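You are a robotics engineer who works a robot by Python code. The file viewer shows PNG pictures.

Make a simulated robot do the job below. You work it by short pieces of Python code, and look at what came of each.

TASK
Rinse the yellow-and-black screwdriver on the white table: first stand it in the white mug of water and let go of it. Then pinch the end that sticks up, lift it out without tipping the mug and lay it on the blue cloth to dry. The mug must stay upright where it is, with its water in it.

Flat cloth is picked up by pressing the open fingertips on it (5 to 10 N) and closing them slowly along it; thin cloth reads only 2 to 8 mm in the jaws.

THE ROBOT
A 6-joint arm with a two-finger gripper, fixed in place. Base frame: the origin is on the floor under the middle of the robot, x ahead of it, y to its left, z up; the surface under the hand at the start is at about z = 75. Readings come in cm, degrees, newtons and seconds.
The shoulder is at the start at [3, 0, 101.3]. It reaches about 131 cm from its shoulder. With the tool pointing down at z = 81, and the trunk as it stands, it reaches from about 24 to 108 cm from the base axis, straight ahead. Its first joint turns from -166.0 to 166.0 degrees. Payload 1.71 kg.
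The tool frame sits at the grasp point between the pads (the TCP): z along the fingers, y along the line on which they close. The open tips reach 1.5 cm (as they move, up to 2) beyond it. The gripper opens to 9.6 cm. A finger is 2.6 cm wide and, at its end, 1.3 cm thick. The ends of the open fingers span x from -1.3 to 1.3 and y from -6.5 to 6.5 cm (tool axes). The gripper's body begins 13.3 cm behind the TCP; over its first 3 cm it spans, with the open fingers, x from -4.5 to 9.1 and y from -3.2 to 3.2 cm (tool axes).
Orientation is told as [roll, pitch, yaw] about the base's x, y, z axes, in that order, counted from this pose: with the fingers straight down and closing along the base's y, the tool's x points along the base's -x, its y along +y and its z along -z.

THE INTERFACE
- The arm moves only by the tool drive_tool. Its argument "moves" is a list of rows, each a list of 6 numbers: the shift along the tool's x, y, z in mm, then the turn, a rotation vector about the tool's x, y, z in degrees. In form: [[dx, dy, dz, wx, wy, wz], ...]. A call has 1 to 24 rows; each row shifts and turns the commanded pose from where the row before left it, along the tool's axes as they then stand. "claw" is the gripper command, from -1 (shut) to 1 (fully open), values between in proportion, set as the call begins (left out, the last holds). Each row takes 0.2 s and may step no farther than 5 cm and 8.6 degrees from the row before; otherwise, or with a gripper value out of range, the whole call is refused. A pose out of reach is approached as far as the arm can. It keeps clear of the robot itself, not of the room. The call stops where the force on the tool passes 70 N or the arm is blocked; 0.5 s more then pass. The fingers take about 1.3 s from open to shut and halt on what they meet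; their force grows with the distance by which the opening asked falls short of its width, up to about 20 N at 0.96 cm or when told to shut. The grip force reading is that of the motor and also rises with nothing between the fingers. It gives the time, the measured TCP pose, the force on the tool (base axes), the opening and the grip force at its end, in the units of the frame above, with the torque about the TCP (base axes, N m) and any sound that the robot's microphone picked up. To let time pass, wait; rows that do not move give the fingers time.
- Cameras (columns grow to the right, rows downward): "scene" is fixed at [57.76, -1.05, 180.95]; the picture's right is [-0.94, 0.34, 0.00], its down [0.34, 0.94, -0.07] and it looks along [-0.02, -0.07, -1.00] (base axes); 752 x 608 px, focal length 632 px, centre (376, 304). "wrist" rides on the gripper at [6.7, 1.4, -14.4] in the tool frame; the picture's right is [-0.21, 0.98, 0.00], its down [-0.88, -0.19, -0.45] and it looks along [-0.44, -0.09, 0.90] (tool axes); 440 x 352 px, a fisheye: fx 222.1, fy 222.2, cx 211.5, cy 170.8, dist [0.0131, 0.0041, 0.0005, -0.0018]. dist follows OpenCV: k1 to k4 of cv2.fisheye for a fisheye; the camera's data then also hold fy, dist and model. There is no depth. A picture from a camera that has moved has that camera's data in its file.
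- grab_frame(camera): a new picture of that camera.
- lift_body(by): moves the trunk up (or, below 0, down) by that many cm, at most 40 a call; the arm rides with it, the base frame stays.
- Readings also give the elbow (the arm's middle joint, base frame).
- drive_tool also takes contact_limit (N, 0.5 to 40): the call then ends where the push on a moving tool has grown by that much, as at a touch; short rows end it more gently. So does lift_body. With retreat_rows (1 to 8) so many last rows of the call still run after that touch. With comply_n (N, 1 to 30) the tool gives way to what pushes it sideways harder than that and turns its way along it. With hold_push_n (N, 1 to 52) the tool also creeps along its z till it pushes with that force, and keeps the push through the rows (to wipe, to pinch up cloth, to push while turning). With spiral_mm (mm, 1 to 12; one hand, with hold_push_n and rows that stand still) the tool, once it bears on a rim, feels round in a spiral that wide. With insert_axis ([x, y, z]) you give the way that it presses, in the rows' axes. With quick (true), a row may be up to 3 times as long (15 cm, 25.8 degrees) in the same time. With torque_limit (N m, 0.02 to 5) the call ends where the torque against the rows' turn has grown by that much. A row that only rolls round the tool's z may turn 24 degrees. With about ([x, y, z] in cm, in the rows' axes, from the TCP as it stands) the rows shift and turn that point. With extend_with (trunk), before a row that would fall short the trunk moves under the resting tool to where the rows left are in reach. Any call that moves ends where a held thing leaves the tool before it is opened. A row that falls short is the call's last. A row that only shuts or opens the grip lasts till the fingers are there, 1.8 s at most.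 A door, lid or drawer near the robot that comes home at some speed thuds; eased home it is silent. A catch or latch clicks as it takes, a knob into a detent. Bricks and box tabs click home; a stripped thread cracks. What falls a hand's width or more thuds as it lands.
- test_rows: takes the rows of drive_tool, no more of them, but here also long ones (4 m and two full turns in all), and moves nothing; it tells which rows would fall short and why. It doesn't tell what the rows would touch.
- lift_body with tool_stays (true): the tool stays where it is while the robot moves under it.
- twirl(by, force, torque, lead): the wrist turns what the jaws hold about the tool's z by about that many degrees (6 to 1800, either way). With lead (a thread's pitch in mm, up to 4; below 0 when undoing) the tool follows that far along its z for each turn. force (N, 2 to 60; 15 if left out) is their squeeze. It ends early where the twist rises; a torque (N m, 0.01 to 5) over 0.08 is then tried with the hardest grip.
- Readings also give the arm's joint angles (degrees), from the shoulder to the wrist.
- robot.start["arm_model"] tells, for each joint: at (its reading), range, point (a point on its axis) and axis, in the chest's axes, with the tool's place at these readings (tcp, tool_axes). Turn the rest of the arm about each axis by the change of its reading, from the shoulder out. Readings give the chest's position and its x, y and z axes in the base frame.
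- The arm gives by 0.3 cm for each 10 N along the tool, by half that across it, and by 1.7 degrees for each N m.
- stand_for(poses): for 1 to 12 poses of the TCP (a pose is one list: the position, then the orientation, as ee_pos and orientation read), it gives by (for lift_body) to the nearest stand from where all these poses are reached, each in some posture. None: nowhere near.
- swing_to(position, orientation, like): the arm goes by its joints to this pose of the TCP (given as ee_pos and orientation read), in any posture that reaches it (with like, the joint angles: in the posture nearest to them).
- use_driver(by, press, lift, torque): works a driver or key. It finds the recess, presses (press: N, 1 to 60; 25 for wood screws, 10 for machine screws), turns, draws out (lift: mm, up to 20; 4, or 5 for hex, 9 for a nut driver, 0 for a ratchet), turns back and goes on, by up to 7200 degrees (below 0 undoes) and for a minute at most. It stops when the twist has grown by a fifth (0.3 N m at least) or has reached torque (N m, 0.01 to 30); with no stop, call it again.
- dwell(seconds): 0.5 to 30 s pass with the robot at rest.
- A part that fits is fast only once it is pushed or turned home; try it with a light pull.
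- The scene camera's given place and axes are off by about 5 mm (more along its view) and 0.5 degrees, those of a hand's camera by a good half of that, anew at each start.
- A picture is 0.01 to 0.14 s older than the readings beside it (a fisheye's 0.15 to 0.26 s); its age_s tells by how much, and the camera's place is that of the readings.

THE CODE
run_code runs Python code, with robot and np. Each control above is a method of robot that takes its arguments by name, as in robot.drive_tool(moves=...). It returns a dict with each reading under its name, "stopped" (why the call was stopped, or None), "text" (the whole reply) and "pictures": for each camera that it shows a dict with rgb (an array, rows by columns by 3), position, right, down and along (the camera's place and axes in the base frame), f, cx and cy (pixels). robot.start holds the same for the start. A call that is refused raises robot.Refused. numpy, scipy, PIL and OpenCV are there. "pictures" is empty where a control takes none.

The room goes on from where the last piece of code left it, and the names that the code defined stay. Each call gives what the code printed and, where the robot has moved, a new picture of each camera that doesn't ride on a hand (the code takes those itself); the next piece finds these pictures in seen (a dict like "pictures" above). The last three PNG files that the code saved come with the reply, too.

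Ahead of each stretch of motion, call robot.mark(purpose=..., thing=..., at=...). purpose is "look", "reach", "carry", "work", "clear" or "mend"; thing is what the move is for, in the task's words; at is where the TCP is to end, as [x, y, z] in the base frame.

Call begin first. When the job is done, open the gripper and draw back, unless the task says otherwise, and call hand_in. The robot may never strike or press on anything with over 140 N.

Request:
begin()

```text
The code runs in /workdir/runs/start0.
clock: 0.0
ee_pos: [48.86, 20.67, 114.1]
orientation: [0.0, 0.1, 0.2]
ft_force: [-0.3, 0.3, -0.6]
ft_torque: [-0.01, -0.01, -0.02]
gripper_width: 9.62
grip_force: 0.0
joint angles: [-25.2, -7.6, 0.0, 103.4, -0.3, 89.2, 25.2]
elbow: [-2.81, -2.73, 150.9]
trunk travel left (down, up): [-18.0, 21.0]
chest position: [1.62, 0.07, 101.39]
chest axes: [[0.9999, 0.0004, -0.0156], [-0.0004, 1.0, 0.0], [0.0156, 0.0, 0.9999]]
at 0 s; pictures: scene
```

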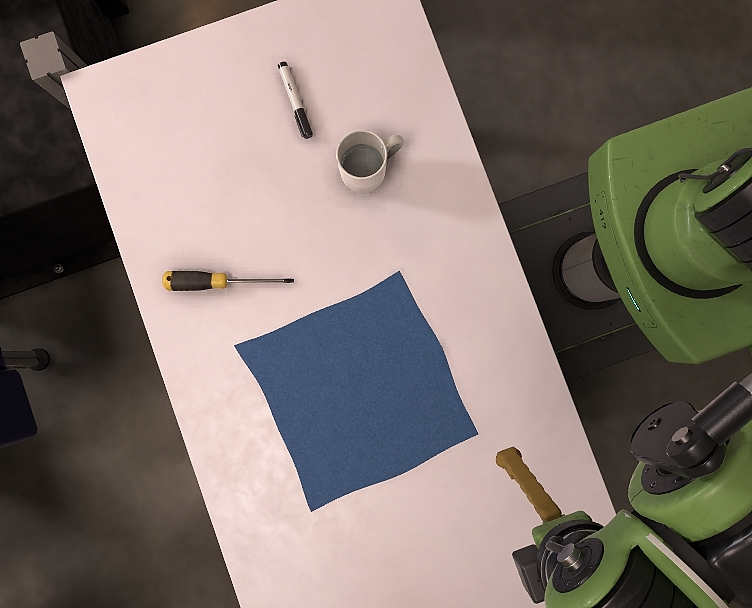

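```python
from PIL import Image
import cv2
s=robot.start
print({k:v for k,v in s.items() if k not in('pictures','text')})
P=s['pictures']['scene']
print({k:v for k,v in P.items() if k!='rgb'})
im=P['rgb']
Image.fromarray(im[40:220,260:440]).resize((900,900),Image.BICUBIC).save('a.png')
Image.fromarray(im[240:320,150:310]).resize((1280,640),Image.BICUBIC).save('b.png')
W=robot.grab_frame(camera='wrist')
W0=W['pictures']['wrist']
print({k:v for k,v in W0.items() if k!='rgb'})
Image.fromarray(W0['rgb']).resize((1100,880),Image.BICUBIC).save('c.png')
```

```text
{'stopped': None, 'clock': 0.0, 'ee_pos': [48.86, 20.67, 114.1], 'orientation': [0.0, 0.1, 0.2], 'ft_force': [-0.3, 0.3, -0.6], 'ft_torque': [-0.01, -0.01, -0.02], 'gripper_width': 9.62, 'grip_force': 0.0, 'joint angles': [-25.2, -7.6, 0.0, 103.4, -0.3, 89.2, 25.2], 'elbow': [-2.81, -2.73, 150.9], 'trunk travel left (down, up)': [-18.0, 21.0], 'chest position': [1.62, 0.07, 101.39], 'chest axes': [[0.9999, 0.0004, -0.0156], [-0.0004, 1.0, 0.0], [0.0156, 0.0, 0.9999]], 'arm_model': {'at': [-25.24, -7.56, 0.0, 103.44, -0.32, 89.23, 25.21], 'range': [[-164.0, 164.0], [-52.0, 84.0], [0.0, 0.0], [28.0, 167.0], [-164.0, 164.0], [-115.0, 115.0], [-172.0, 172.0]], 'point': [[1.7, 0.0, -17.73], [1.42, 0.0, 0.06], [-0.59, -0.85, 14.88], [-5.29, -2.81, 49.45], [35.41, 16.3, 39.37], [44.45, 20.57, 39.51], [44.65, 20.57, 33.02]], 'axis': [[0.0156, 0.0, -0.9999], [0.0, 0.0, 0.0], [0.0, 0.0, 0.0], [0.0, 0.0, 0.0], [0.9044, 0.4264, 0.0141], [-0.4262, 0.9045, -0.0121], [0.0301, 0.0008, -0.9996]], 'slides': [False, False, False, False, False, False, False], 'tcp': [45.21, 20.59, 14.32], 'tool_axes': [[-0.9996, -0.0005, -0.0301], [-0.0005, 1.0, 0.0007], [0.0301, 0.0008, -0.9996]]}}
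{'position': array([ 57.76,  -1.05, 180.95]), 'right': array([-0.9414,  0.3373,  0.    ]), 'down': array([ 0.3364,  0.9389, -0.0733]), 'along': array([-0.0247, -0.069 , -0.9973]), 'f': 632.4, 'cx': 376.0, 'cy': 304.0, 'age_s': 0.073}
{'position': array([ 42.22,  21.88, 128.6 ]), 'right': array([2.061e-01, 9.785e-01, 1.000e-04]), 'down': array([ 0.877 , -0.1847,  0.4435]), 'along': array([ 0.4341, -0.0914, -0.8962]), 'f': 222.1, 'cx': 211.5, 'cy': 170.8, 'fy': 222.2, 'dist': array([ 0.0131,  0.0041,  0.0005, -0.0018]), 'model': 'fisheye', 'age_s': 0.176}
at 0 s; pictures: a.png, b.png, c.png
```

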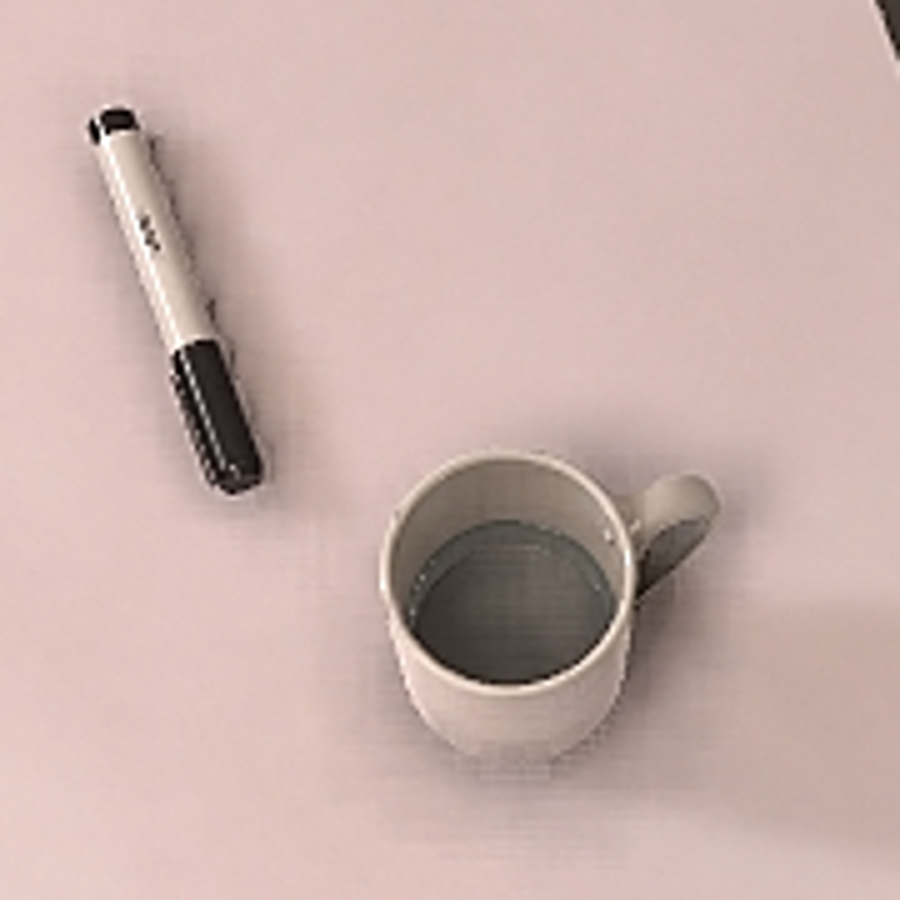

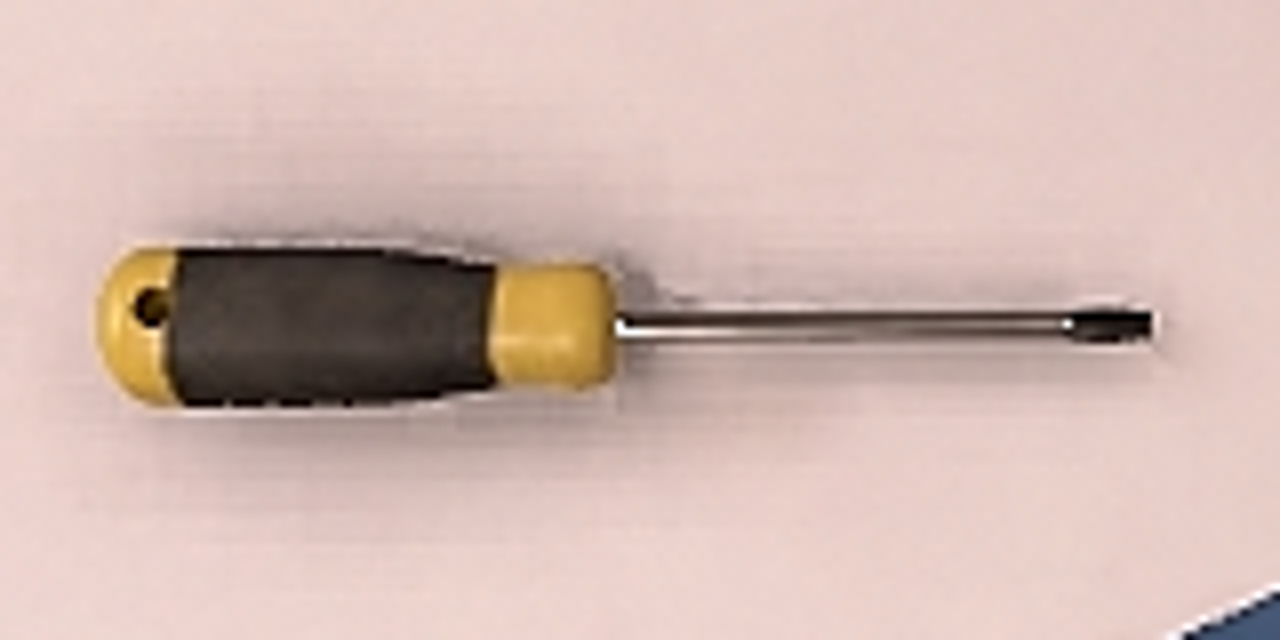

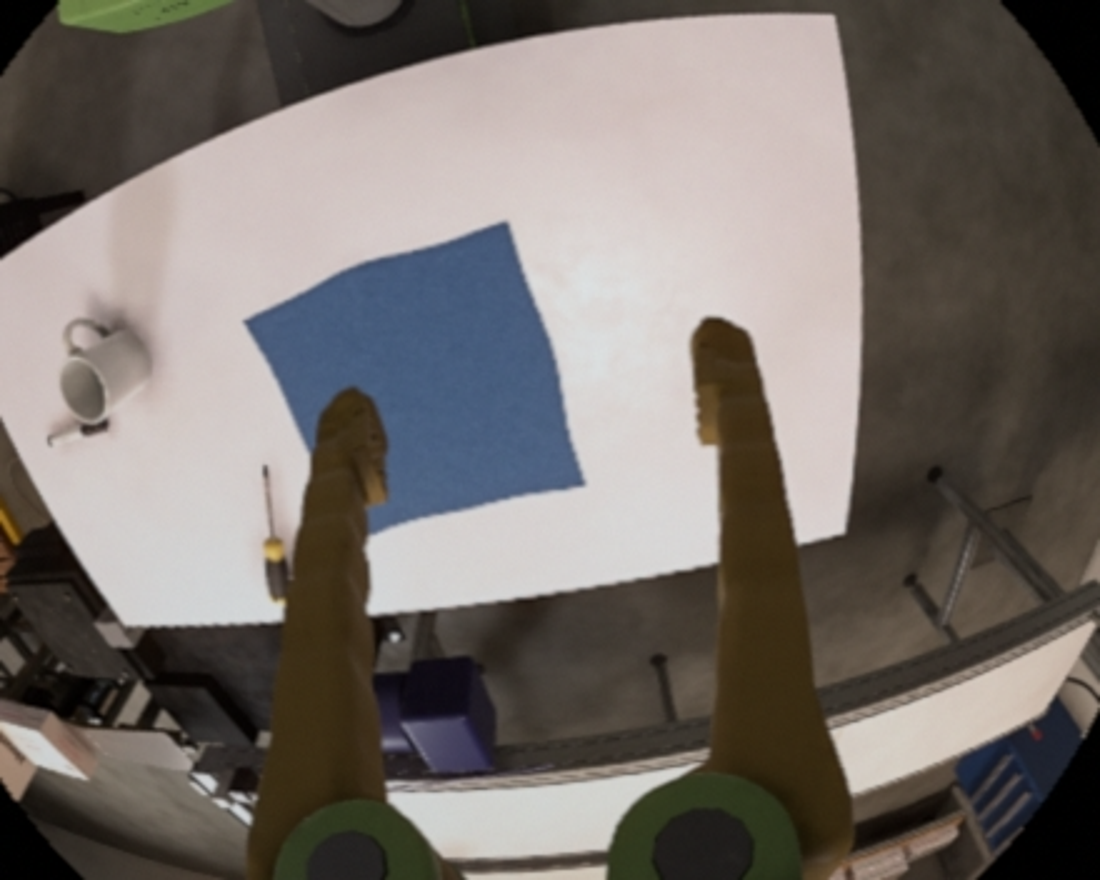

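```python
from scipy.spatial.transform import Rotation as Ro
np.set_printoptions(precision=2,suppress=True)
def ray(C,u,v):
    if C.get('model')=='fisheye':
        K=np.array([[C['f'],0,C['cx']],[0,C['fy'],C['cy']],[0,0,1.]])
        x,y=cv2.fisheye.undistortPoints(np.array([[[u,v]]],float),K,np.array(C['dist'],float))[0,0]
    else:
        x=(u-C['cx'])/C['f'];y=(v-C['cy'])/C['f']
    d=x*np.array(C['right'])+y*np.array(C['down'])+np.array(C['along'])
    return np.array(C['position'],float),d/np.linalg.norm(d)
def onz(C,u,v,z):
    o,d=ray(C,u,v);return o+d*(z-o[2])/d[2]
def proj(C,p):
    p=np.atleast_2d(p)-np.array(C['position'])
    q=np.stack([p@C['right'],p@C['down'],p@C['along']],1)
    if C.get('model')=='fisheye':
        r=np.hypot(q[:,0],q[:,1]);t=np.arctan2(r,q[:,2]);k=C['dist']
        td=t*(1+k[0]*t**2+k[1]*t**4+k[2]*t**6+k[3]*t**8)
        return np.stack([C['cx']+C['f']*td*q[:,0]/r,C['cy']+C['fy']*td*q[:,1]/r],1)
    return np.stack([C['cx']+C['f']*q[:,0]/q[:,2],C['cy']+C['f']*q[:,1]/q[:,2]],1)
def tri(*rs):
    A=np.zeros((3,3));b=np.zeros(3)
    for o,d in rs:
        M=np.eye(3)-np.outer(d,d);A+=M;b+=M@o
    p=np.linalg.solve(A,b)
    return p,[round(float(np.linalg.norm(np.cross(p-o,d))),2) for o,d in rs]
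def w(u,v,k=2.5): return ((u+.5)/k-.5,(v+.5)/k-.5)
for n,a,b in [('c1',(399.5,270.5),(245,321)),('c2',(477.5,434.5),(508,221)),('c3',(311,511),(585,485)),('tip',(294,280.3),(265,465)),('collar',(219,280.5),(274,548)),('rim',(361.3,154.3),(85,389)),('tabcorner',(61,77),(123,625))]:
    print(n,tri(ray(P,*a),ray(W0,*w(*b))),onz(P,*a,75))
print('c4',onz(P,234.5,345.5,75))
print('butt',onz(P,162,280.4,76.6),'tip',onz(P,294,280.3,76),'collar',onz(P,226.7,280.3,76.4))
for z in(83,84,85,86):
    print(z,onz(P,361.3,154.3,z),np.linalg.norm(onz(P,335.7,154.3,z)-onz(P,387,154.3,z)))
```

```text
c1 (array([ 49.45, -12.58,  72.53]), [0.17, 0.17]) [ 49.49 -12.38  75.  ]
c2 (array([46.48, 18.52, 71.28]), [0.31, 0.31]) [46.63 17.67 75.  ]
c3 (array([77.05, 20.71, 73.95]), [0.45, 0.45]) [76.66 20.08 75.  ]
tip (array([ 67.03, -16.94,  73.6 ]), [0.14, 0.14]) [ 66.79 -16.81  75.  ]
collar (array([ 78.91, -21.06,  74.45]), [0.13, 0.13]) [ 78.69 -21.04  75.  ]
rim (array([ 49.47, -31.17,  82.23]), [0.02, 0.02]) [ 48.85 -33.39  75.  ]
tabcorner (array([ 93.36, -64.84,  73.32]), [0.3, 0.3]) [ 93.05 -63.69  75.  ]
c4 [79.75 -9.81 75.  ]
butt [ 87.28 -23.94  76.6 ] tip [ 66.7  -16.66  76.  ] collar [ 77.2  -20.37  76.4 ]
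83 [ 49.52 -30.95  83.  ] 8.108262059031453
84 [ 49.6  -30.64  84.  ] 8.025482456591119
85 [ 49.69 -30.34  85.  ] 7.942702854150771
86 [ 49.77 -30.03  86.  ] 7.859923251710429
at 0 s; pictures: none, as the robot has not moved
```

```python
from scipy.spatial.transform import Slerp
from scipy.interpolate import PchipInterpolator, CubicSpline
R0=np.diag([-1.,1,-1])
def Rof(o): return Ro.from_euler('xyz',o,degrees=True).as_matrix()@R0
last=dict(s)
def show(r):
    print({k:r[k] for k in('stopped','clock','ee_pos','orientation','ft_force','ft_torque','gripper_width','grip_force','joint angles') if k in r})
    ex=[k for k in r if k not in s and k!='text']
    if ex: print({k:r[k] for k in ex})
def rows_from(poses,start=None):
    p,R=(np.array(last['ee_pos'],float),Rof(last['orientation'])) if start is None else start
    out=[]
    for q,Q in poses:
        out.append(list(map(float,np.r_[R.T@(np.array(q)-p)*10,Ro.from_matrix(R.T@Q).as_rotvec(degrees=True)])))
        p,R=np.array(q,float),Q
    return out
def path(wps,step=3.5,astep=6.,start=None,ease=True):
    # wps: list of (pos, euler); smooth path through them from the present pose
    st=(last['ee_pos'],last['orientation']) if start is None else start
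    X=np.array([np.r_[st[0],st[1]]]+[np.r_[a,b] for a,b in wps],float)
    d=np.maximum(np.linalg.norm(np.diff(X[:,:3],axis=0),axis=1)/step,np.linalg.norm(np.diff(X[:,3:],axis=0),axis=1)/astep)
    t=np.r_[0,np.cumsum(d)];f=PchipInterpolator(t,X)
    n=max(2,int(np.ceil(t[-1]))+(2 if ease else 0))
    v=np.ones(n)
    if ease and n>=4: v[0]=v[-1]=.3;v[1]=v[-2]=.7
    tt=np.cumsum(v)/v.sum()*t[-1]
    return [(x[:3],Rof(x[3:])) for x in f(tt)]
def go(poses,**kw):
    global last
    r=robot.drive_tool(moves=rows_from(poses),**kw);last=r;show(r);return r
def wrist(name='w.png',k=2.5):
    C=robot.grab_frame(camera='wrist')['pictures']['wrist']
    Image.fromarray(C['rgb']).resize((int(440*k),int(352*k)),Image.BICUBIC).save(name);return C
butt=onz(P,162,280.4,76.65);tip=onz(P,294,280.3,76.3)
u=(tip-butt);u[2]=0;Ls=np.linalg.norm(u);u/=Ls
yaw=np.degrees(np.arctan2(-u[1],-u[0]));print(Ls,u,yaw)
G=butt+u*4.6;G[2]=77.6;Og=[0,20,yaw]
pre=G-Rof(Og)[:,2]*9
print(G,pre)
print(robot.stand_for(poses=[list(G)+Og,list(pre)+Og,[55.5,-32.7,89.6,0,-35,yaw],[57,-33,103,0,-45,yaw],[69,2,78,0,20,yaw]])['text'])
pp=path([(pre+np.array([-3,6,7]),[0,17,yaw+3]),(pre,Og)],step=4)
print(len(pp));print(robot.test_rows(moves=rows_from(pp))['text'])
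print(np.array(rows_from(pp)))
print('mug base near edge',onz(P,362,192.5,75))
```

```text
21.843707323665306 [-0.94  0.33  0.  ] -19.566519089086075
[ 82.93 -22.39  77.6 ] [ 85.83 -23.42  86.06]
by: 0.0
19
every row is in reach
[[ -9.93  -8.61   1.13  -0.     0.35   0.34]
 [-22.79 -19.82   3.25  -0.01   0.81   0.8 ]
 [-31.78 -27.56   5.97  -0.04   1.16   1.15]
 [-31.05 -26.61   7.3   -0.06   1.16   1.15]
 [-30.39 -25.72   8.52  -0.08   1.16   1.15]
 [-29.79 -24.89   9.62  -0.11   1.17   1.15]
 [-29.24 -24.12  10.61  -0.13   1.17   1.15]
 [-28.74 -23.41  11.46  -0.15   1.17   1.15]
 [-28.28 -22.75  12.2   -0.18   1.17   1.15]
 [-27.86 -22.15  12.81  -0.2    1.17   1.15]
 [-27.47 -21.6   13.3   -0.23   1.17   1.14]
 [-27.1  -21.11  13.65  -0.25   1.17   1.14]
 [-26.75 -20.67  13.88  -0.27   1.17   1.14]
 [-26.41 -20.27  13.99  -0.3    1.17   1.13]
 [-26.08 -19.92  13.96  -0.32   1.18   1.13]
 [-25.82 -19.55  15.08  -0.34   1.18   1.12]
 [-26.01 -19.03  20.8   -0.37   1.18   1.12]
 [-18.34 -13.1   15.95  -0.27   0.83   0.78]
 [ -7.88  -5.57   6.68  -0.12   0.35   0.33]]
mug base near edge [ 50.96 -27.1   75.  ]
at 0 s; pictures: scene
```

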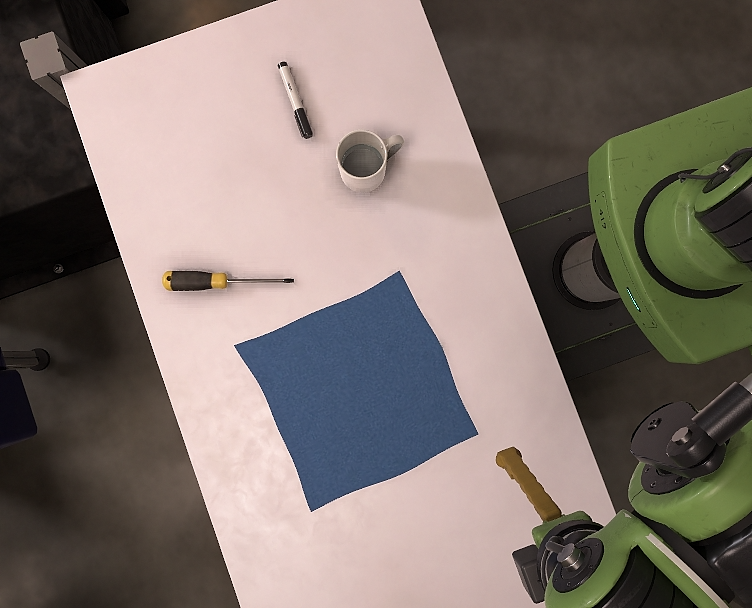

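```python
robot.mark(purpose='reach',thing='yellow-and-black screwdriver',at=[float(x) for x in G])
r=go(pp,claw=0.5)
W1=wrist()
print({k:v for k,v in W1.items() if k!='rgb'})
```

```text
{'stopped': None, 'clock': 4.8, 'ee_pos': [85.55, -23.72, 86.39], 'orientation': [0.2, 19.7, -19.6], 'ft_force': [0.3, -1.2, 0.3], 'ft_torque': [0.0, -0.01, -0.01], 'gripper_width': 7.21, 'grip_force': 0.0, 'joint angles': [16.7, 54.5, 0.0, 114.0, 1.5, 108.8, 3.2]}
{"joints allow a turn about the tool's z of": [160.0, -170.0]}
{'position': array([ 84.77, -22.07, 102.24]), 'right': array([ 0.51,  0.86, -0.07]), 'down': array([ 0.86, -0.5 ,  0.12]), 'along': array([ 0.07, -0.12, -0.99]), 'f': 222.1, 'cx': 211.5, 'cy': 170.8, 'fy': 222.2, 'dist': array([ 0.01,  0.  ,  0.  , -0.  ]), 'model': 'fisheye', 'age_s': 0.191}
at 5 s; pictures: scene, w.png
```

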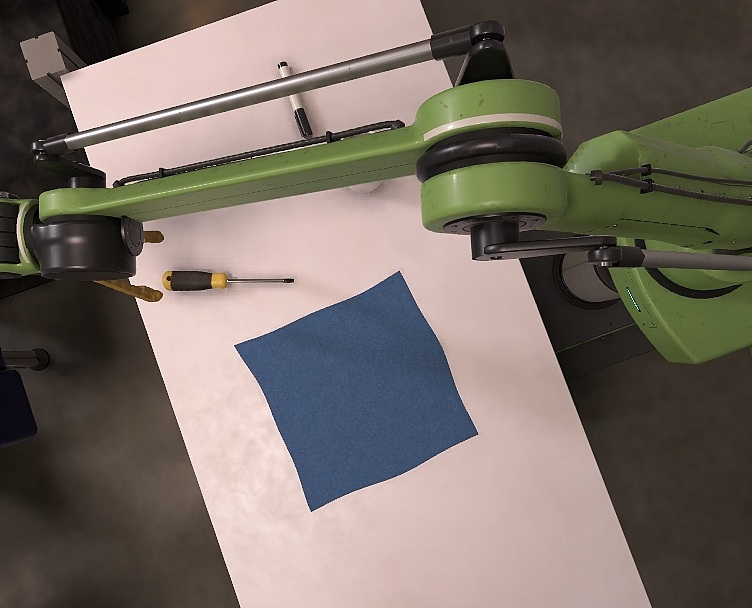

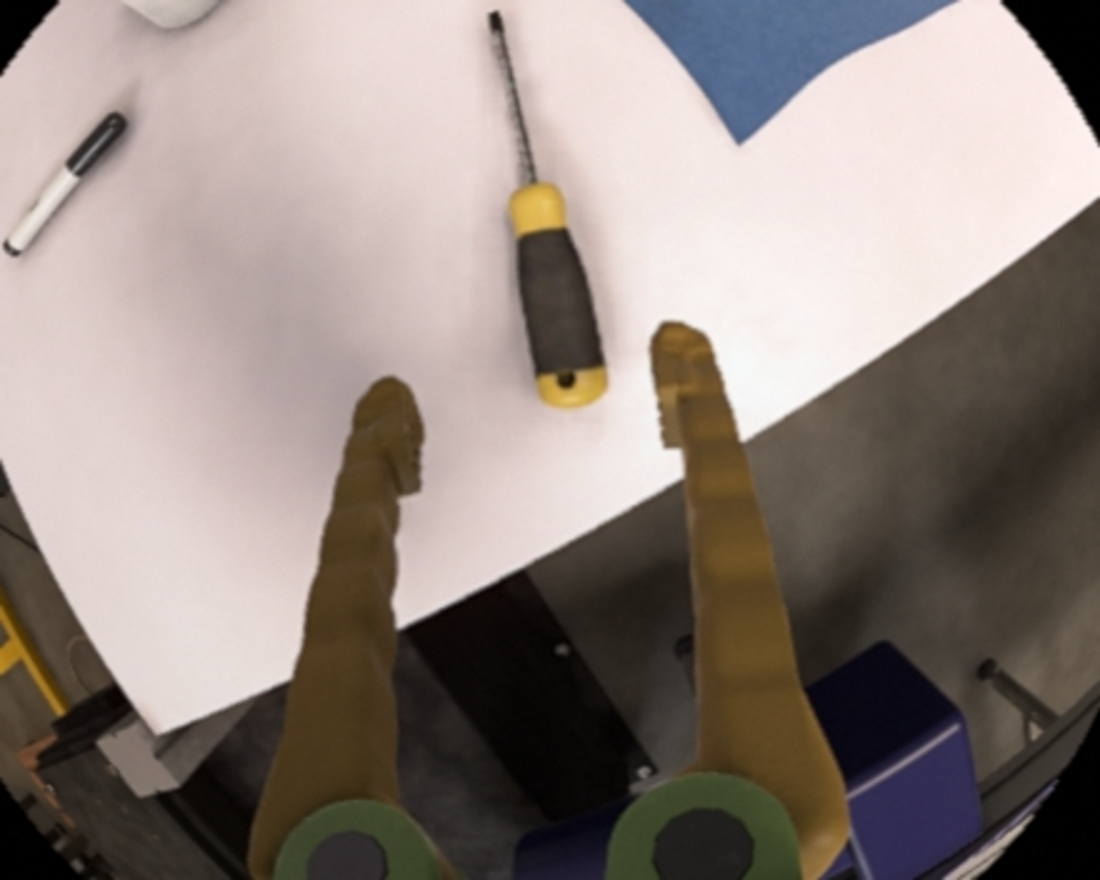

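```python
S1=seen['scene']
from scipy.optimize import least_squares
obs={
'c1':[(P,399.5,270.5),(W0,*w(245,321))],
'c2':[(P,477.5,434.5),(W0,*w(508,221))],
'c3':[(P,311,511),(W0,*w(585,485))],
'c4':[(P,234.3,345.3),(W1,*w(739,145))],
'tab':[(P,60.5,76.5),(W0,*w(123,625)),(W1,*w(158,735))],
'tip':[(P,293.8,280.3),(W0,*w(265,465)),(W1,*w(494,12))],
'hole':[(P,168.4,278),(W1,*w(567,379))],
'neck':[(P,226.5,280.3),(W1,*w(533,186))],
'butt':[(P,161.7,280.4),(W1,*w(576,406))],
'mk1':[(P,308,137.8),(W1,*w(121,115)),(W0,*w(108,425))],
'mk2':[(P,281.5,61.5),(W1,*w(9,253)),(W0,*w(49,442))],
}
def corr(C,e):
    D=dict(C);M=np.stack([C['right'],C['down'],C['along']],1)
    M2=M@Ro.from_rotvec(e[3:],degrees=True).as_matrix()
    D['position']=np.array(C['position'])+M@e[:3];D['right'],D['down'],D['along']=M2.T
    return D
def ba(obs,flat={'c1':.15,'c2':.15,'c3':.15,'c4':.15,'tab':0},zt=(75,1.5)):
    names=list(obs)
    x0=np.r_[np.zeros(12),75,np.concatenate([tri(*[ray(*o) for o in obs[n]])[0] for n in names])]
    def res(x):
        out=list(x[:6]/np.array([.4,.4,.8,.4,.4,.4]))+list(x[6:12]/np.array([.25,.25,.3,.25,.25,.25]))+[(x[12]-zt[0])/zt[1]]
        for i,n in enumerate(names):
            p=x[13+3*i:16+3*i]
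            for C,a,b in obs[n]:
                D=corr(C,x[6:12] if C.get('model')=='fisheye' else x[:6])
                out+=list((proj(D,p)[0]-[a,b])/.7)
            if n in flat: out.append((p[2]-x[12]-flat[n])/.1)
        return np.array(out)
    so=least_squares(res,x0);x=so.x
    sd=np.sqrt(np.diag(np.linalg.inv(so.jac.T@so.jac)))
    print('cost',so.cost,'scene',x[:6],'wrist',x[6:12],'table',x[12],sd[12])
    pts={n:x[13+3*i:16+3*i] for i,n in enumerate(names)}
    for i,n in enumerate(names):print(n,pts[n],sd[13+3*i:16+3*i])
    return x[:6],x[6:12],x[12],pts
es,ew,zt,pts=ba(obs)
for n,z in(('butt',76.65),('neck',76.6),('tip',76.5)):
    print(n,[onz(*o,z) for o in obs[n]])
Image.fromarray(S1['rgb'][200:330,80:310]).resize((1150,650),Image.BICUBIC).save('b.png')
Rt=Rof(last['orientation']);pt=np.array(last['ee_pos'])
print(proj(P,[pt+Rt@[0,4.3,1.7],pt+Rt@[0,-4.3,1.7]]),proj(corr(P,es),[pt+Rt@[0,4.3,1.7],pt+Rt@[0,-4.3,1.7]]))
print(proj(W1,[pt+Rt@[0,3.6,0],pt+Rt@[0,-3.6,0]])*2.5,proj(corr(W1,ew),[pt+Rt@[0,3.6,0],pt+Rt@[0,-3.6,0]])*2.5)
```

```text
cost 6.42725664000958 scene [ 0.15  0.26 -0.13 -0.3   0.05  0.2 ] wrist [-0.12  0.14  0.14 -0.24 -0.14 -0.23] table 75.12102331329504 0.2957980956131973
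c1 [ 49.58 -11.43  75.26] [0.26 0.28 0.31]
c2 [46.77 18.54 75.27] [0.29 0.3  0.31]
c3 [76.81 20.84 75.27] [0.34 0.32 0.31]
c4 [79.79 -9.03 75.28] [0.27 0.27 0.3 ]
tab [ 92.88 -62.94  75.12] [0.28 0.35 0.31]
tip [ 66.77 -15.87  75.71] [0.26 0.25 0.29]
hole [ 85.62 -22.78  78.6 ] [0.25 0.24 0.63]
neck [ 77.16 -19.54  76.88] [0.26 0.25 0.38]
butt [ 86.9  -23.02  77.89] [0.26 0.25 0.71]
mk1 [ 56.42 -37.76  76.37] [0.25 0.25 0.31]
mk2 [ 56.28 -52.09  75.95] [0.25 0.28 0.34]
butt [array([ 87.31, -23.95,  76.65]), array([ 86.87, -22.8 ,  76.65])]
neck [array([ 77.2 , -20.35,  76.6 ]), array([ 76.93, -19.16,  76.6 ])]
tip [array([ 66.69, -16.6 ,  76.5 ]), array([ 65.83, -14.82,  76.5 ]), array([ 67.11, -15.62,  76.5 ])]
[[158.11 300.1 ]
 [159.54 244.28]] [[156.79 295.84]
 [157.93 240.05]]
[[653.07 387.51]
 [411.62 433.98]] [[659.82 380.67]
 [416.03 426.67]]
at 5 s; pictures: b.png
```

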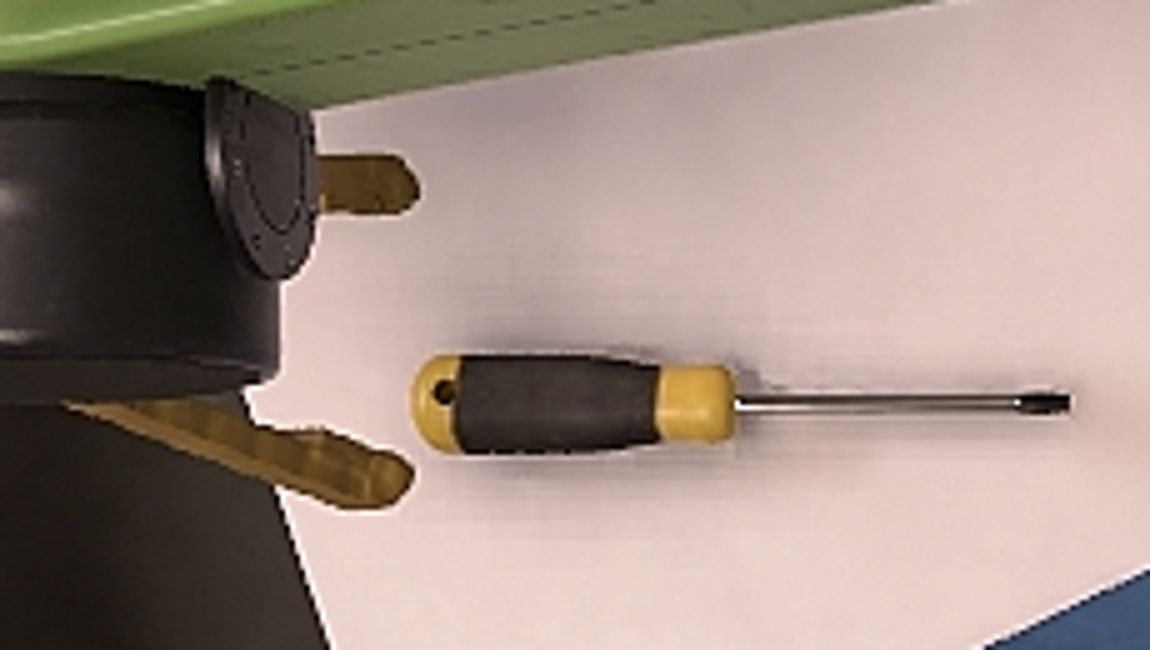

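```python
yaw=-19.4
G=np.array([82.7,-21.3,77.45]);Og=[0,20,yaw]
robot.mark(purpose='reach',thing='yellow-and-black screwdriver',at=[float(x) for x in G])
r=go(path([(G,Og)],step=2.0))
W2=wrist()
```

```text
{'stopped': None, 'clock': 6.6, 'ee_pos': [82.61, -21.11, 77.2], 'orientation': [-0.2, 20.2, -19.6], 'ft_force': [-0.2, -0.5, -0.6], 'ft_torque': [-0.03, 0.03, 0.0], 'gripper_width': 7.21, 'grip_force': 0.0, 'joint angles': [15.5, 56.8, 0.0, 124.9, 1.5, 109.3, 4.2]}
{"joints allow a turn about the tool's z of": [160.0, -170.0]}
at 7 s; pictures: scene, w.png
```

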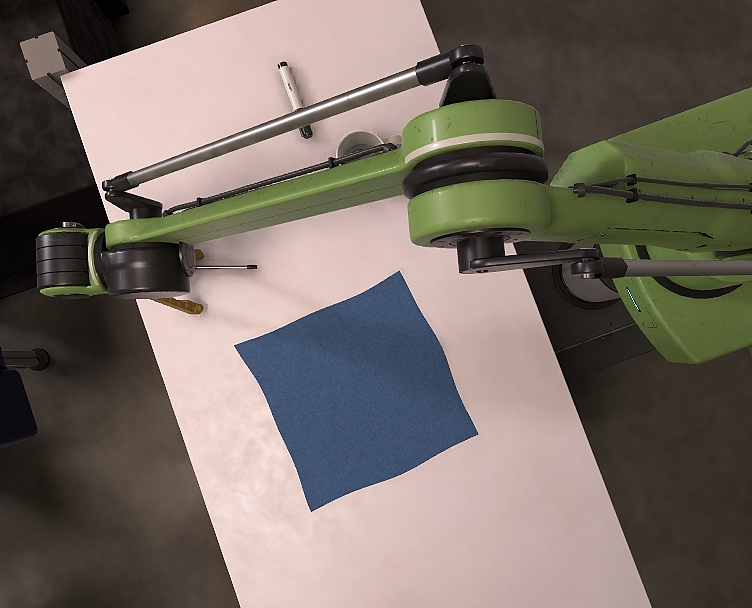

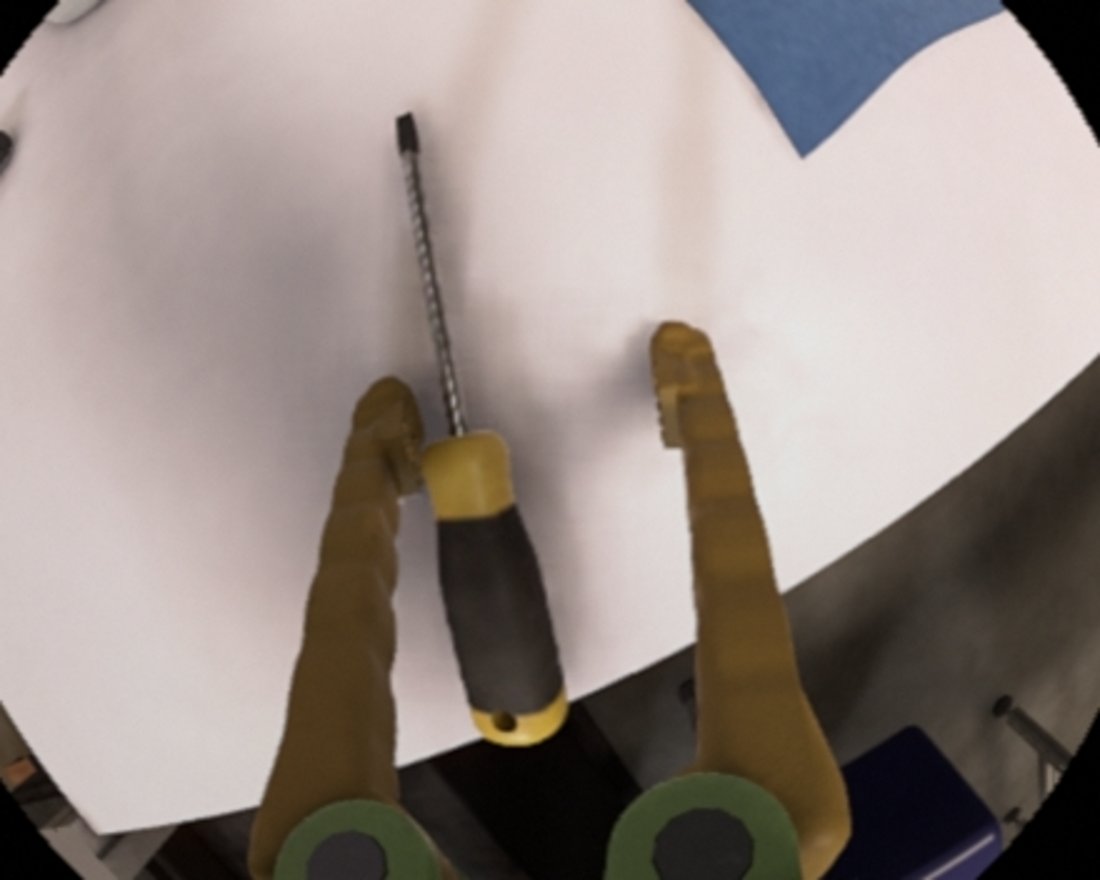

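```python
print(r['text'])
W3=wrist();S3=robot.grab_frame(camera='scene')['pictures']['scene']
print('diff',np.abs(W3['rgb'].astype(int)-W2['rgb']).mean(), (np.abs(W3['rgb'].astype(int)-W2['rgb']).max(2)>40).sum())
obs['c4'].append((W2,*w(803,158)));obs['tab'].append((W2,*w(98,834)))
obs['tip2']=[(S3,257.3,267),(W2,*w(404,114))]
es,ew,zt,pts=ba(obs)
for n,a,z in(('butt',(524,744),76.8),('neck',(459,438),76.6),('tip',(404,114),76.2),('hole',(505,720),78.2),('band1',(477,510),77.2),('band2',(518,700),77.2)):
    print(n,onz(corr(W2,ew),*w(*a),z))
print('edge',onz(corr(W2,ew),*w(400,767),zt),onz(corr(W2,ew),*w(695,643),zt))
Image.fromarray(S3['rgb'][200:330,80:310]).resize((1150,650),Image.BICUBIC).save('b.png')
```

```text
clock: 6.6
ee_pos: [82.61, -21.11, 77.2]
orientation: [-0.2, 20.2, -19.6]
ft_force: [-0.2, -0.5, -0.6]
ft_torque: [-0.03, 0.03, 0.0]
gripper_width: 7.21
grip_force: 0.0
joint angles: [15.5, 56.8, 0.0, 124.9, 1.5, 109.3, 4.2]
elbow: [43.03, -11.09, 128.84]
joints allow a turn about the tool's z of: [160.0, -170.0]
trunk travel left (down, up): [-18.0, 21.0]
chest position: [1.65, 0.07, 101.39]
chest axes: [[0.9999, -0.0001, -0.0159], [0.0001, 1.0, 0.0], [0.0159, 0.0, 0.9999]]
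diff 17.286927513774106 0
cost 8.545118365362297 scene [ 0.12  0.26 -0.12 -0.35  0.06  0.24] wrist [-0.12  0.13  0.15 -0.28 -0.08 -0.17] table 75.161322926878 0.28671921580630716
c1 [ 49.62 -11.33  75.3 ] [0.25 0.27 0.3 ]
c2 [46.82 18.62 75.31] [0.28 0.3  0.3 ]
c3 [76.85 20.9  75.31] [0.32 0.31 0.3 ]
c4 [79.84 -8.92 75.35] [0.25 0.26 0.29]
tab [ 92.84 -62.82  75.14] [0.27 0.34 0.29]
tip [ 66.8  -15.82  75.65] [0.25 0.25 0.29]
hole [ 85.66 -22.76  78.46] [0.25 0.24 0.6 ]
neck [ 77.18 -19.5   76.8 ] [0.25 0.24 0.38]
butt [ 86.95 -23.    77.72] [0.26 0.25 0.68]
mk1 [ 56.44 -37.7   76.3 ] [0.25 0.25 0.31]
mk2 [ 56.29 -52.02  75.88] [0.25 0.28 0.33]
tip2 [ 71.82 -19.95  75.77] [0.25 0.23 0.32]
butt [ 92.85 -27.51  76.8 ]
neck [ 82.3  -23.59  76.6 ]
tip [ 72.08 -19.92  76.2 ]
hole [ 90.75 -26.84  78.2 ]
band1 [ 84.41 -24.11  77.2 ]
band2 [ 90.8  -26.48  77.2 ]
edge [ 92.94 -33.87  75.16] [ 92.98 -20.51  75.16]
at 7 s; pictures: w.png, b.png
```

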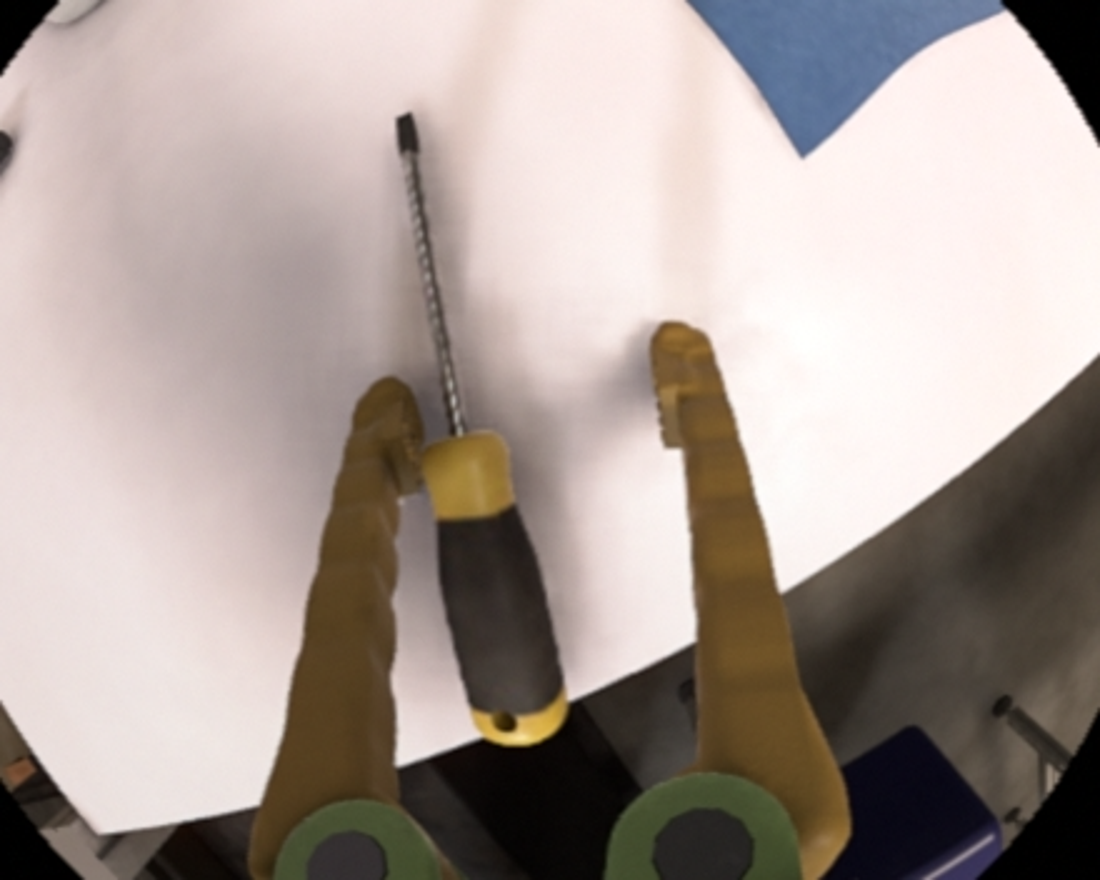

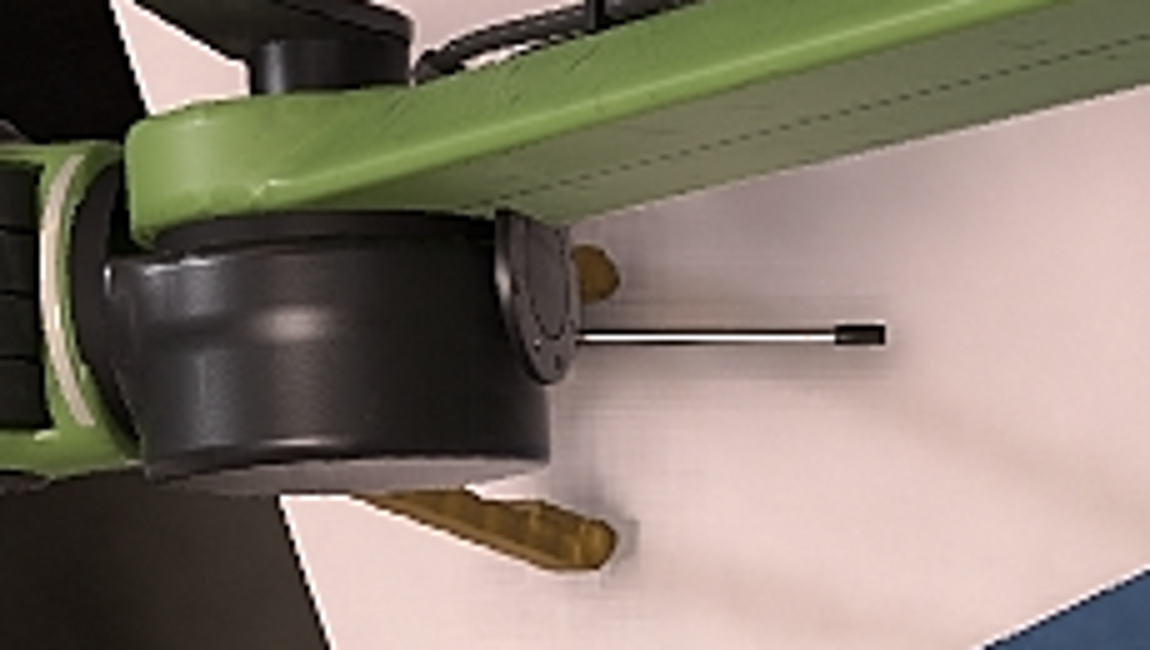

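```python
G=np.array([87.65,-25.45,77.35]);Og=[0,20,-19.5]
Rg=Rof(Og);ey=Rg[:,1];out=np.array([np.cos(np.radians(-19.5)),np.sin(np.radians(-19.5)),0])
p0=np.array(last['ee_pos'])
pp=path([(p0-ey*1.5+out*1.2+[0,0,.4],Og),(G,Og)],step=1.6)
t=robot.test_rows(moves=rows_from(pp))['text'];print(t)
if 'every row' in t:
    robot.mark(purpose='reach',thing='yellow-and-black screwdriver',at=[float(x) for x in G])
    r=go(pp)
    W4=wrist()
```

```text
every row is in reach
{'stopped': None, 'clock': 8.4, 'ee_pos': [87.86, -25.63, 77.33], 'orientation': [-0.1, 20.4, -19.6], 'ft_force': [0.2, 0.0, 0.3], 'ft_torque': [-0.01, 0.0, -0.02], 'gripper_width': 7.21, 'grip_force': 0.0, 'joint angles': [17.3, 63.5, 0.0, 117.2, 0.9, 109.4, 2.3]}
{"joints allow a turn about the tool's z of": [170.0, -170.0]}
at 8 s; pictures: scene, w.png
```

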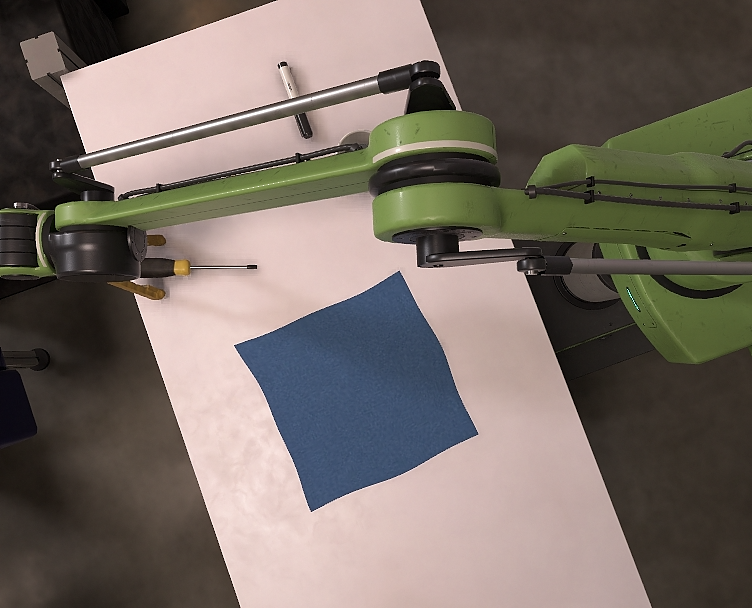

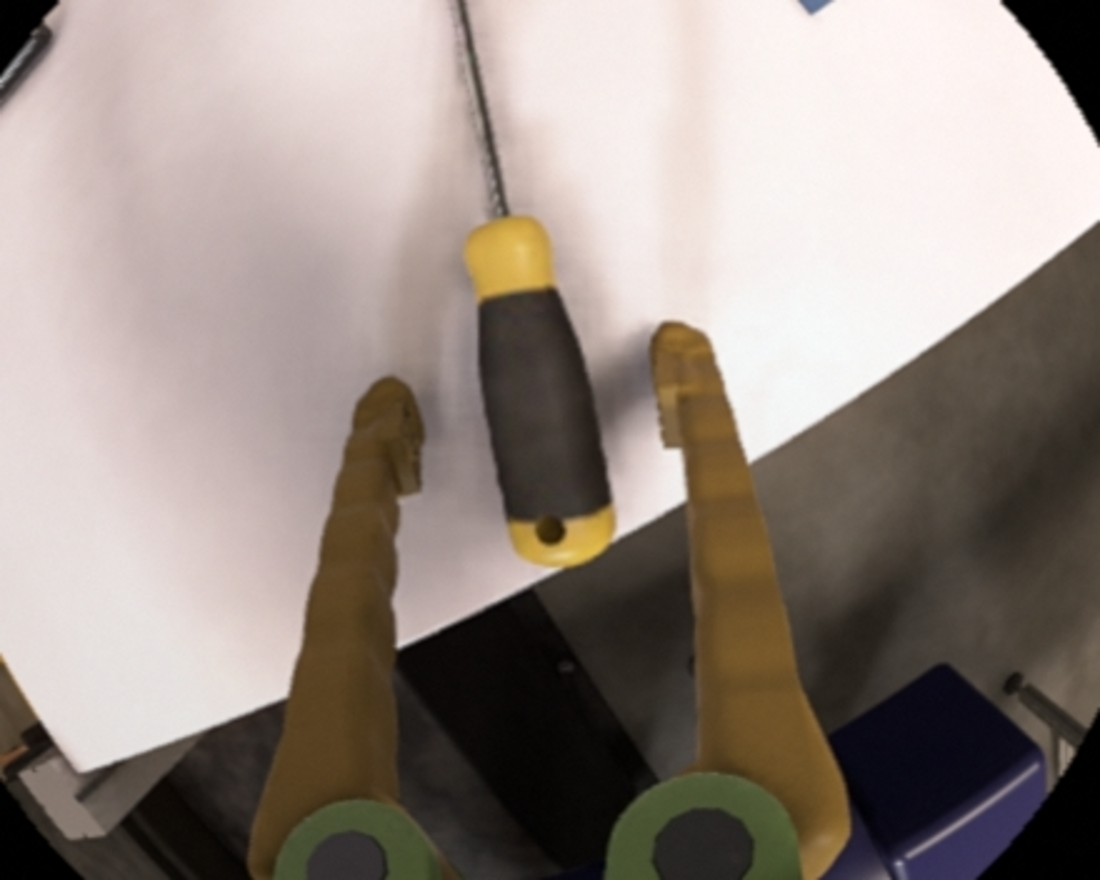

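```python
r=robot.drive_tool(moves=[[0]*6],claw=-1);last=r;show(r)
W5=wrist()
```

```text
{'stopped': None, 'clock': 9.6, 'ee_pos': [87.62, -25.58, 77.37], 'orientation': [0.3, 20.3, -19.5], 'ft_force': [0.8, 1.5, -0.2], 'ft_torque': [0.04, 0.0, -0.05], 'gripper_width': 3.26, 'grip_force': 20.0, 'joint angles': [17.4, 63.5, 0.0, 117.2, 1.2, 109.5, 2.3]}
{'mean force': [0.2, 0.36, 0.28], "joints allow a turn about the tool's z of": [170.0, -170.0]}
at 10 s; pictures: scene, w.png
```

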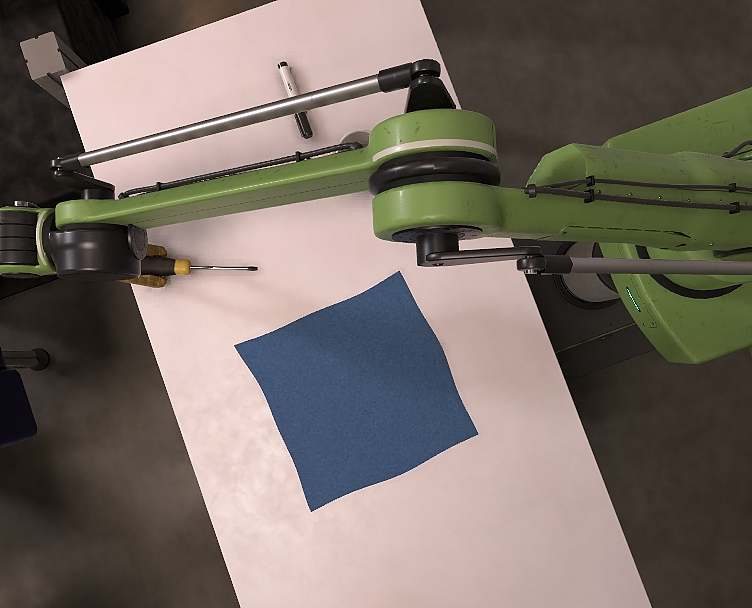

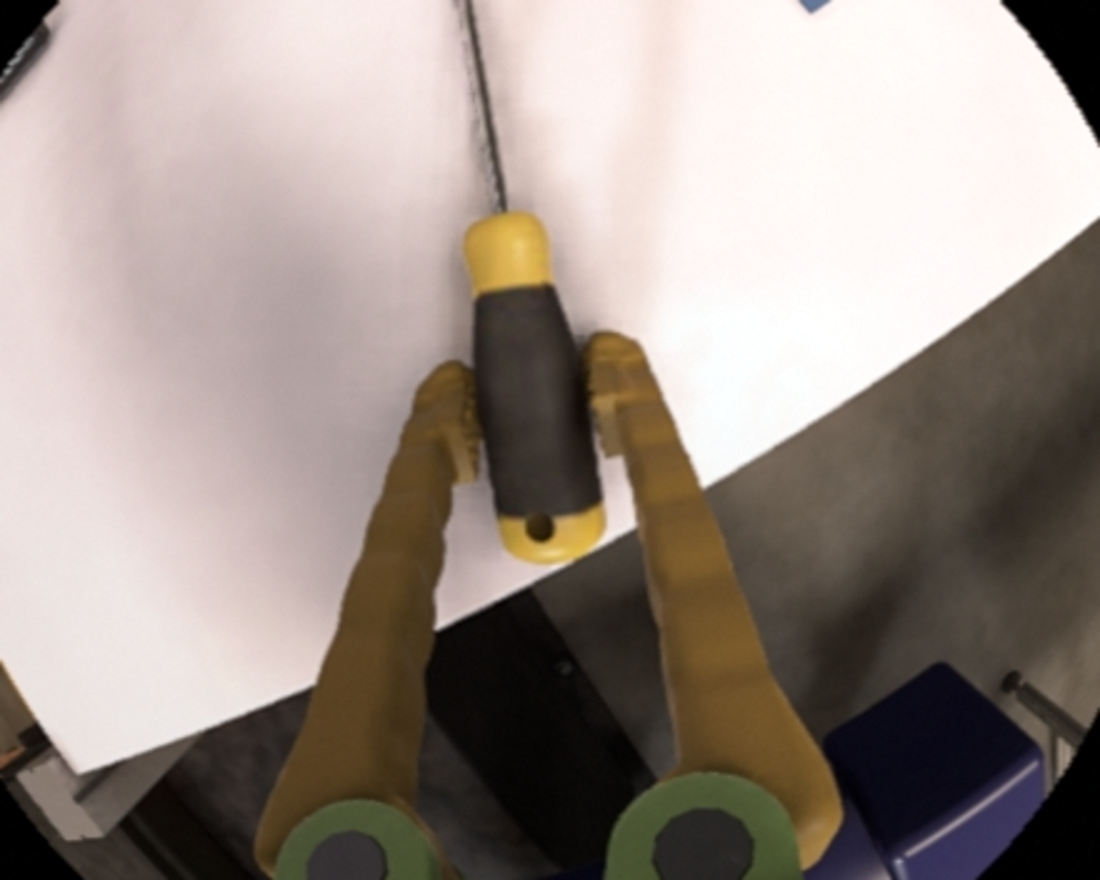

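```python
S5=seen['scene']
Pc=corr(P,es);W0c=corr(W0,ew)
print('rim',tri(ray(Pc,361.1,154.3),ray(W0c,*w(85,389))))
def crop(C,box,k,curves=(),name='a.png'):
    x0,y0,x1,y1=box
    im=np.array(Image.fromarray(C['rgb'][y0:y1,x0:x1]).resize((int((x1-x0)*k),int((y1-y0)*k)),Image.BICUBIC))
    cols=[(255,0,0),(0,200,0),(0,0,255),(255,0,255),(0,255,255),(255,128,0)]
    for i,c in enumerate(curves):
        for a,b in proj(C,c):
            cv2.circle(im,(int((a-x0+.5)*k),int((b-y0+.5)*k)),2,cols[i%6],-1)
    Image.fromarray(im).save(name)
def circ(c,r,n=48):
    a=np.linspace(0,2*np.pi,n,endpoint=False);return np.array(c)+r*np.stack([np.cos(a),np.sin(a),0*a],1)
M=tri(ray(Pc,361.1,154.3),ray(W0c,*w(85,389)))[0]
cur=[circ(M,4.0),circ(M,3.6),circ([M[0],M[1],zt],3.9)]
crop(Pc,(320,115,420,205),9,cur,'a.png');crop(W0c,(10,115,80,185),12,cur,'b.png');crop(corr(W1,ew),(20,0,130,40),9,cur,'c.png')
Rt=Rof(last['orientation']);pt=np.array(last['ee_pos'])
tipw=onz(Pc,257.3,268.5,75.8);tipT=Rt.T@(tipw-pt);print(tipw,tipT)
```

```text
rim (array([ 49.66, -29.72,  83.9 ]), [0.05, 0.05])
[ 71.89 -19.77  75.8 ] [15.18  0.19  7.29]
at 10 s; pictures: a.png, b.png, c.png
```

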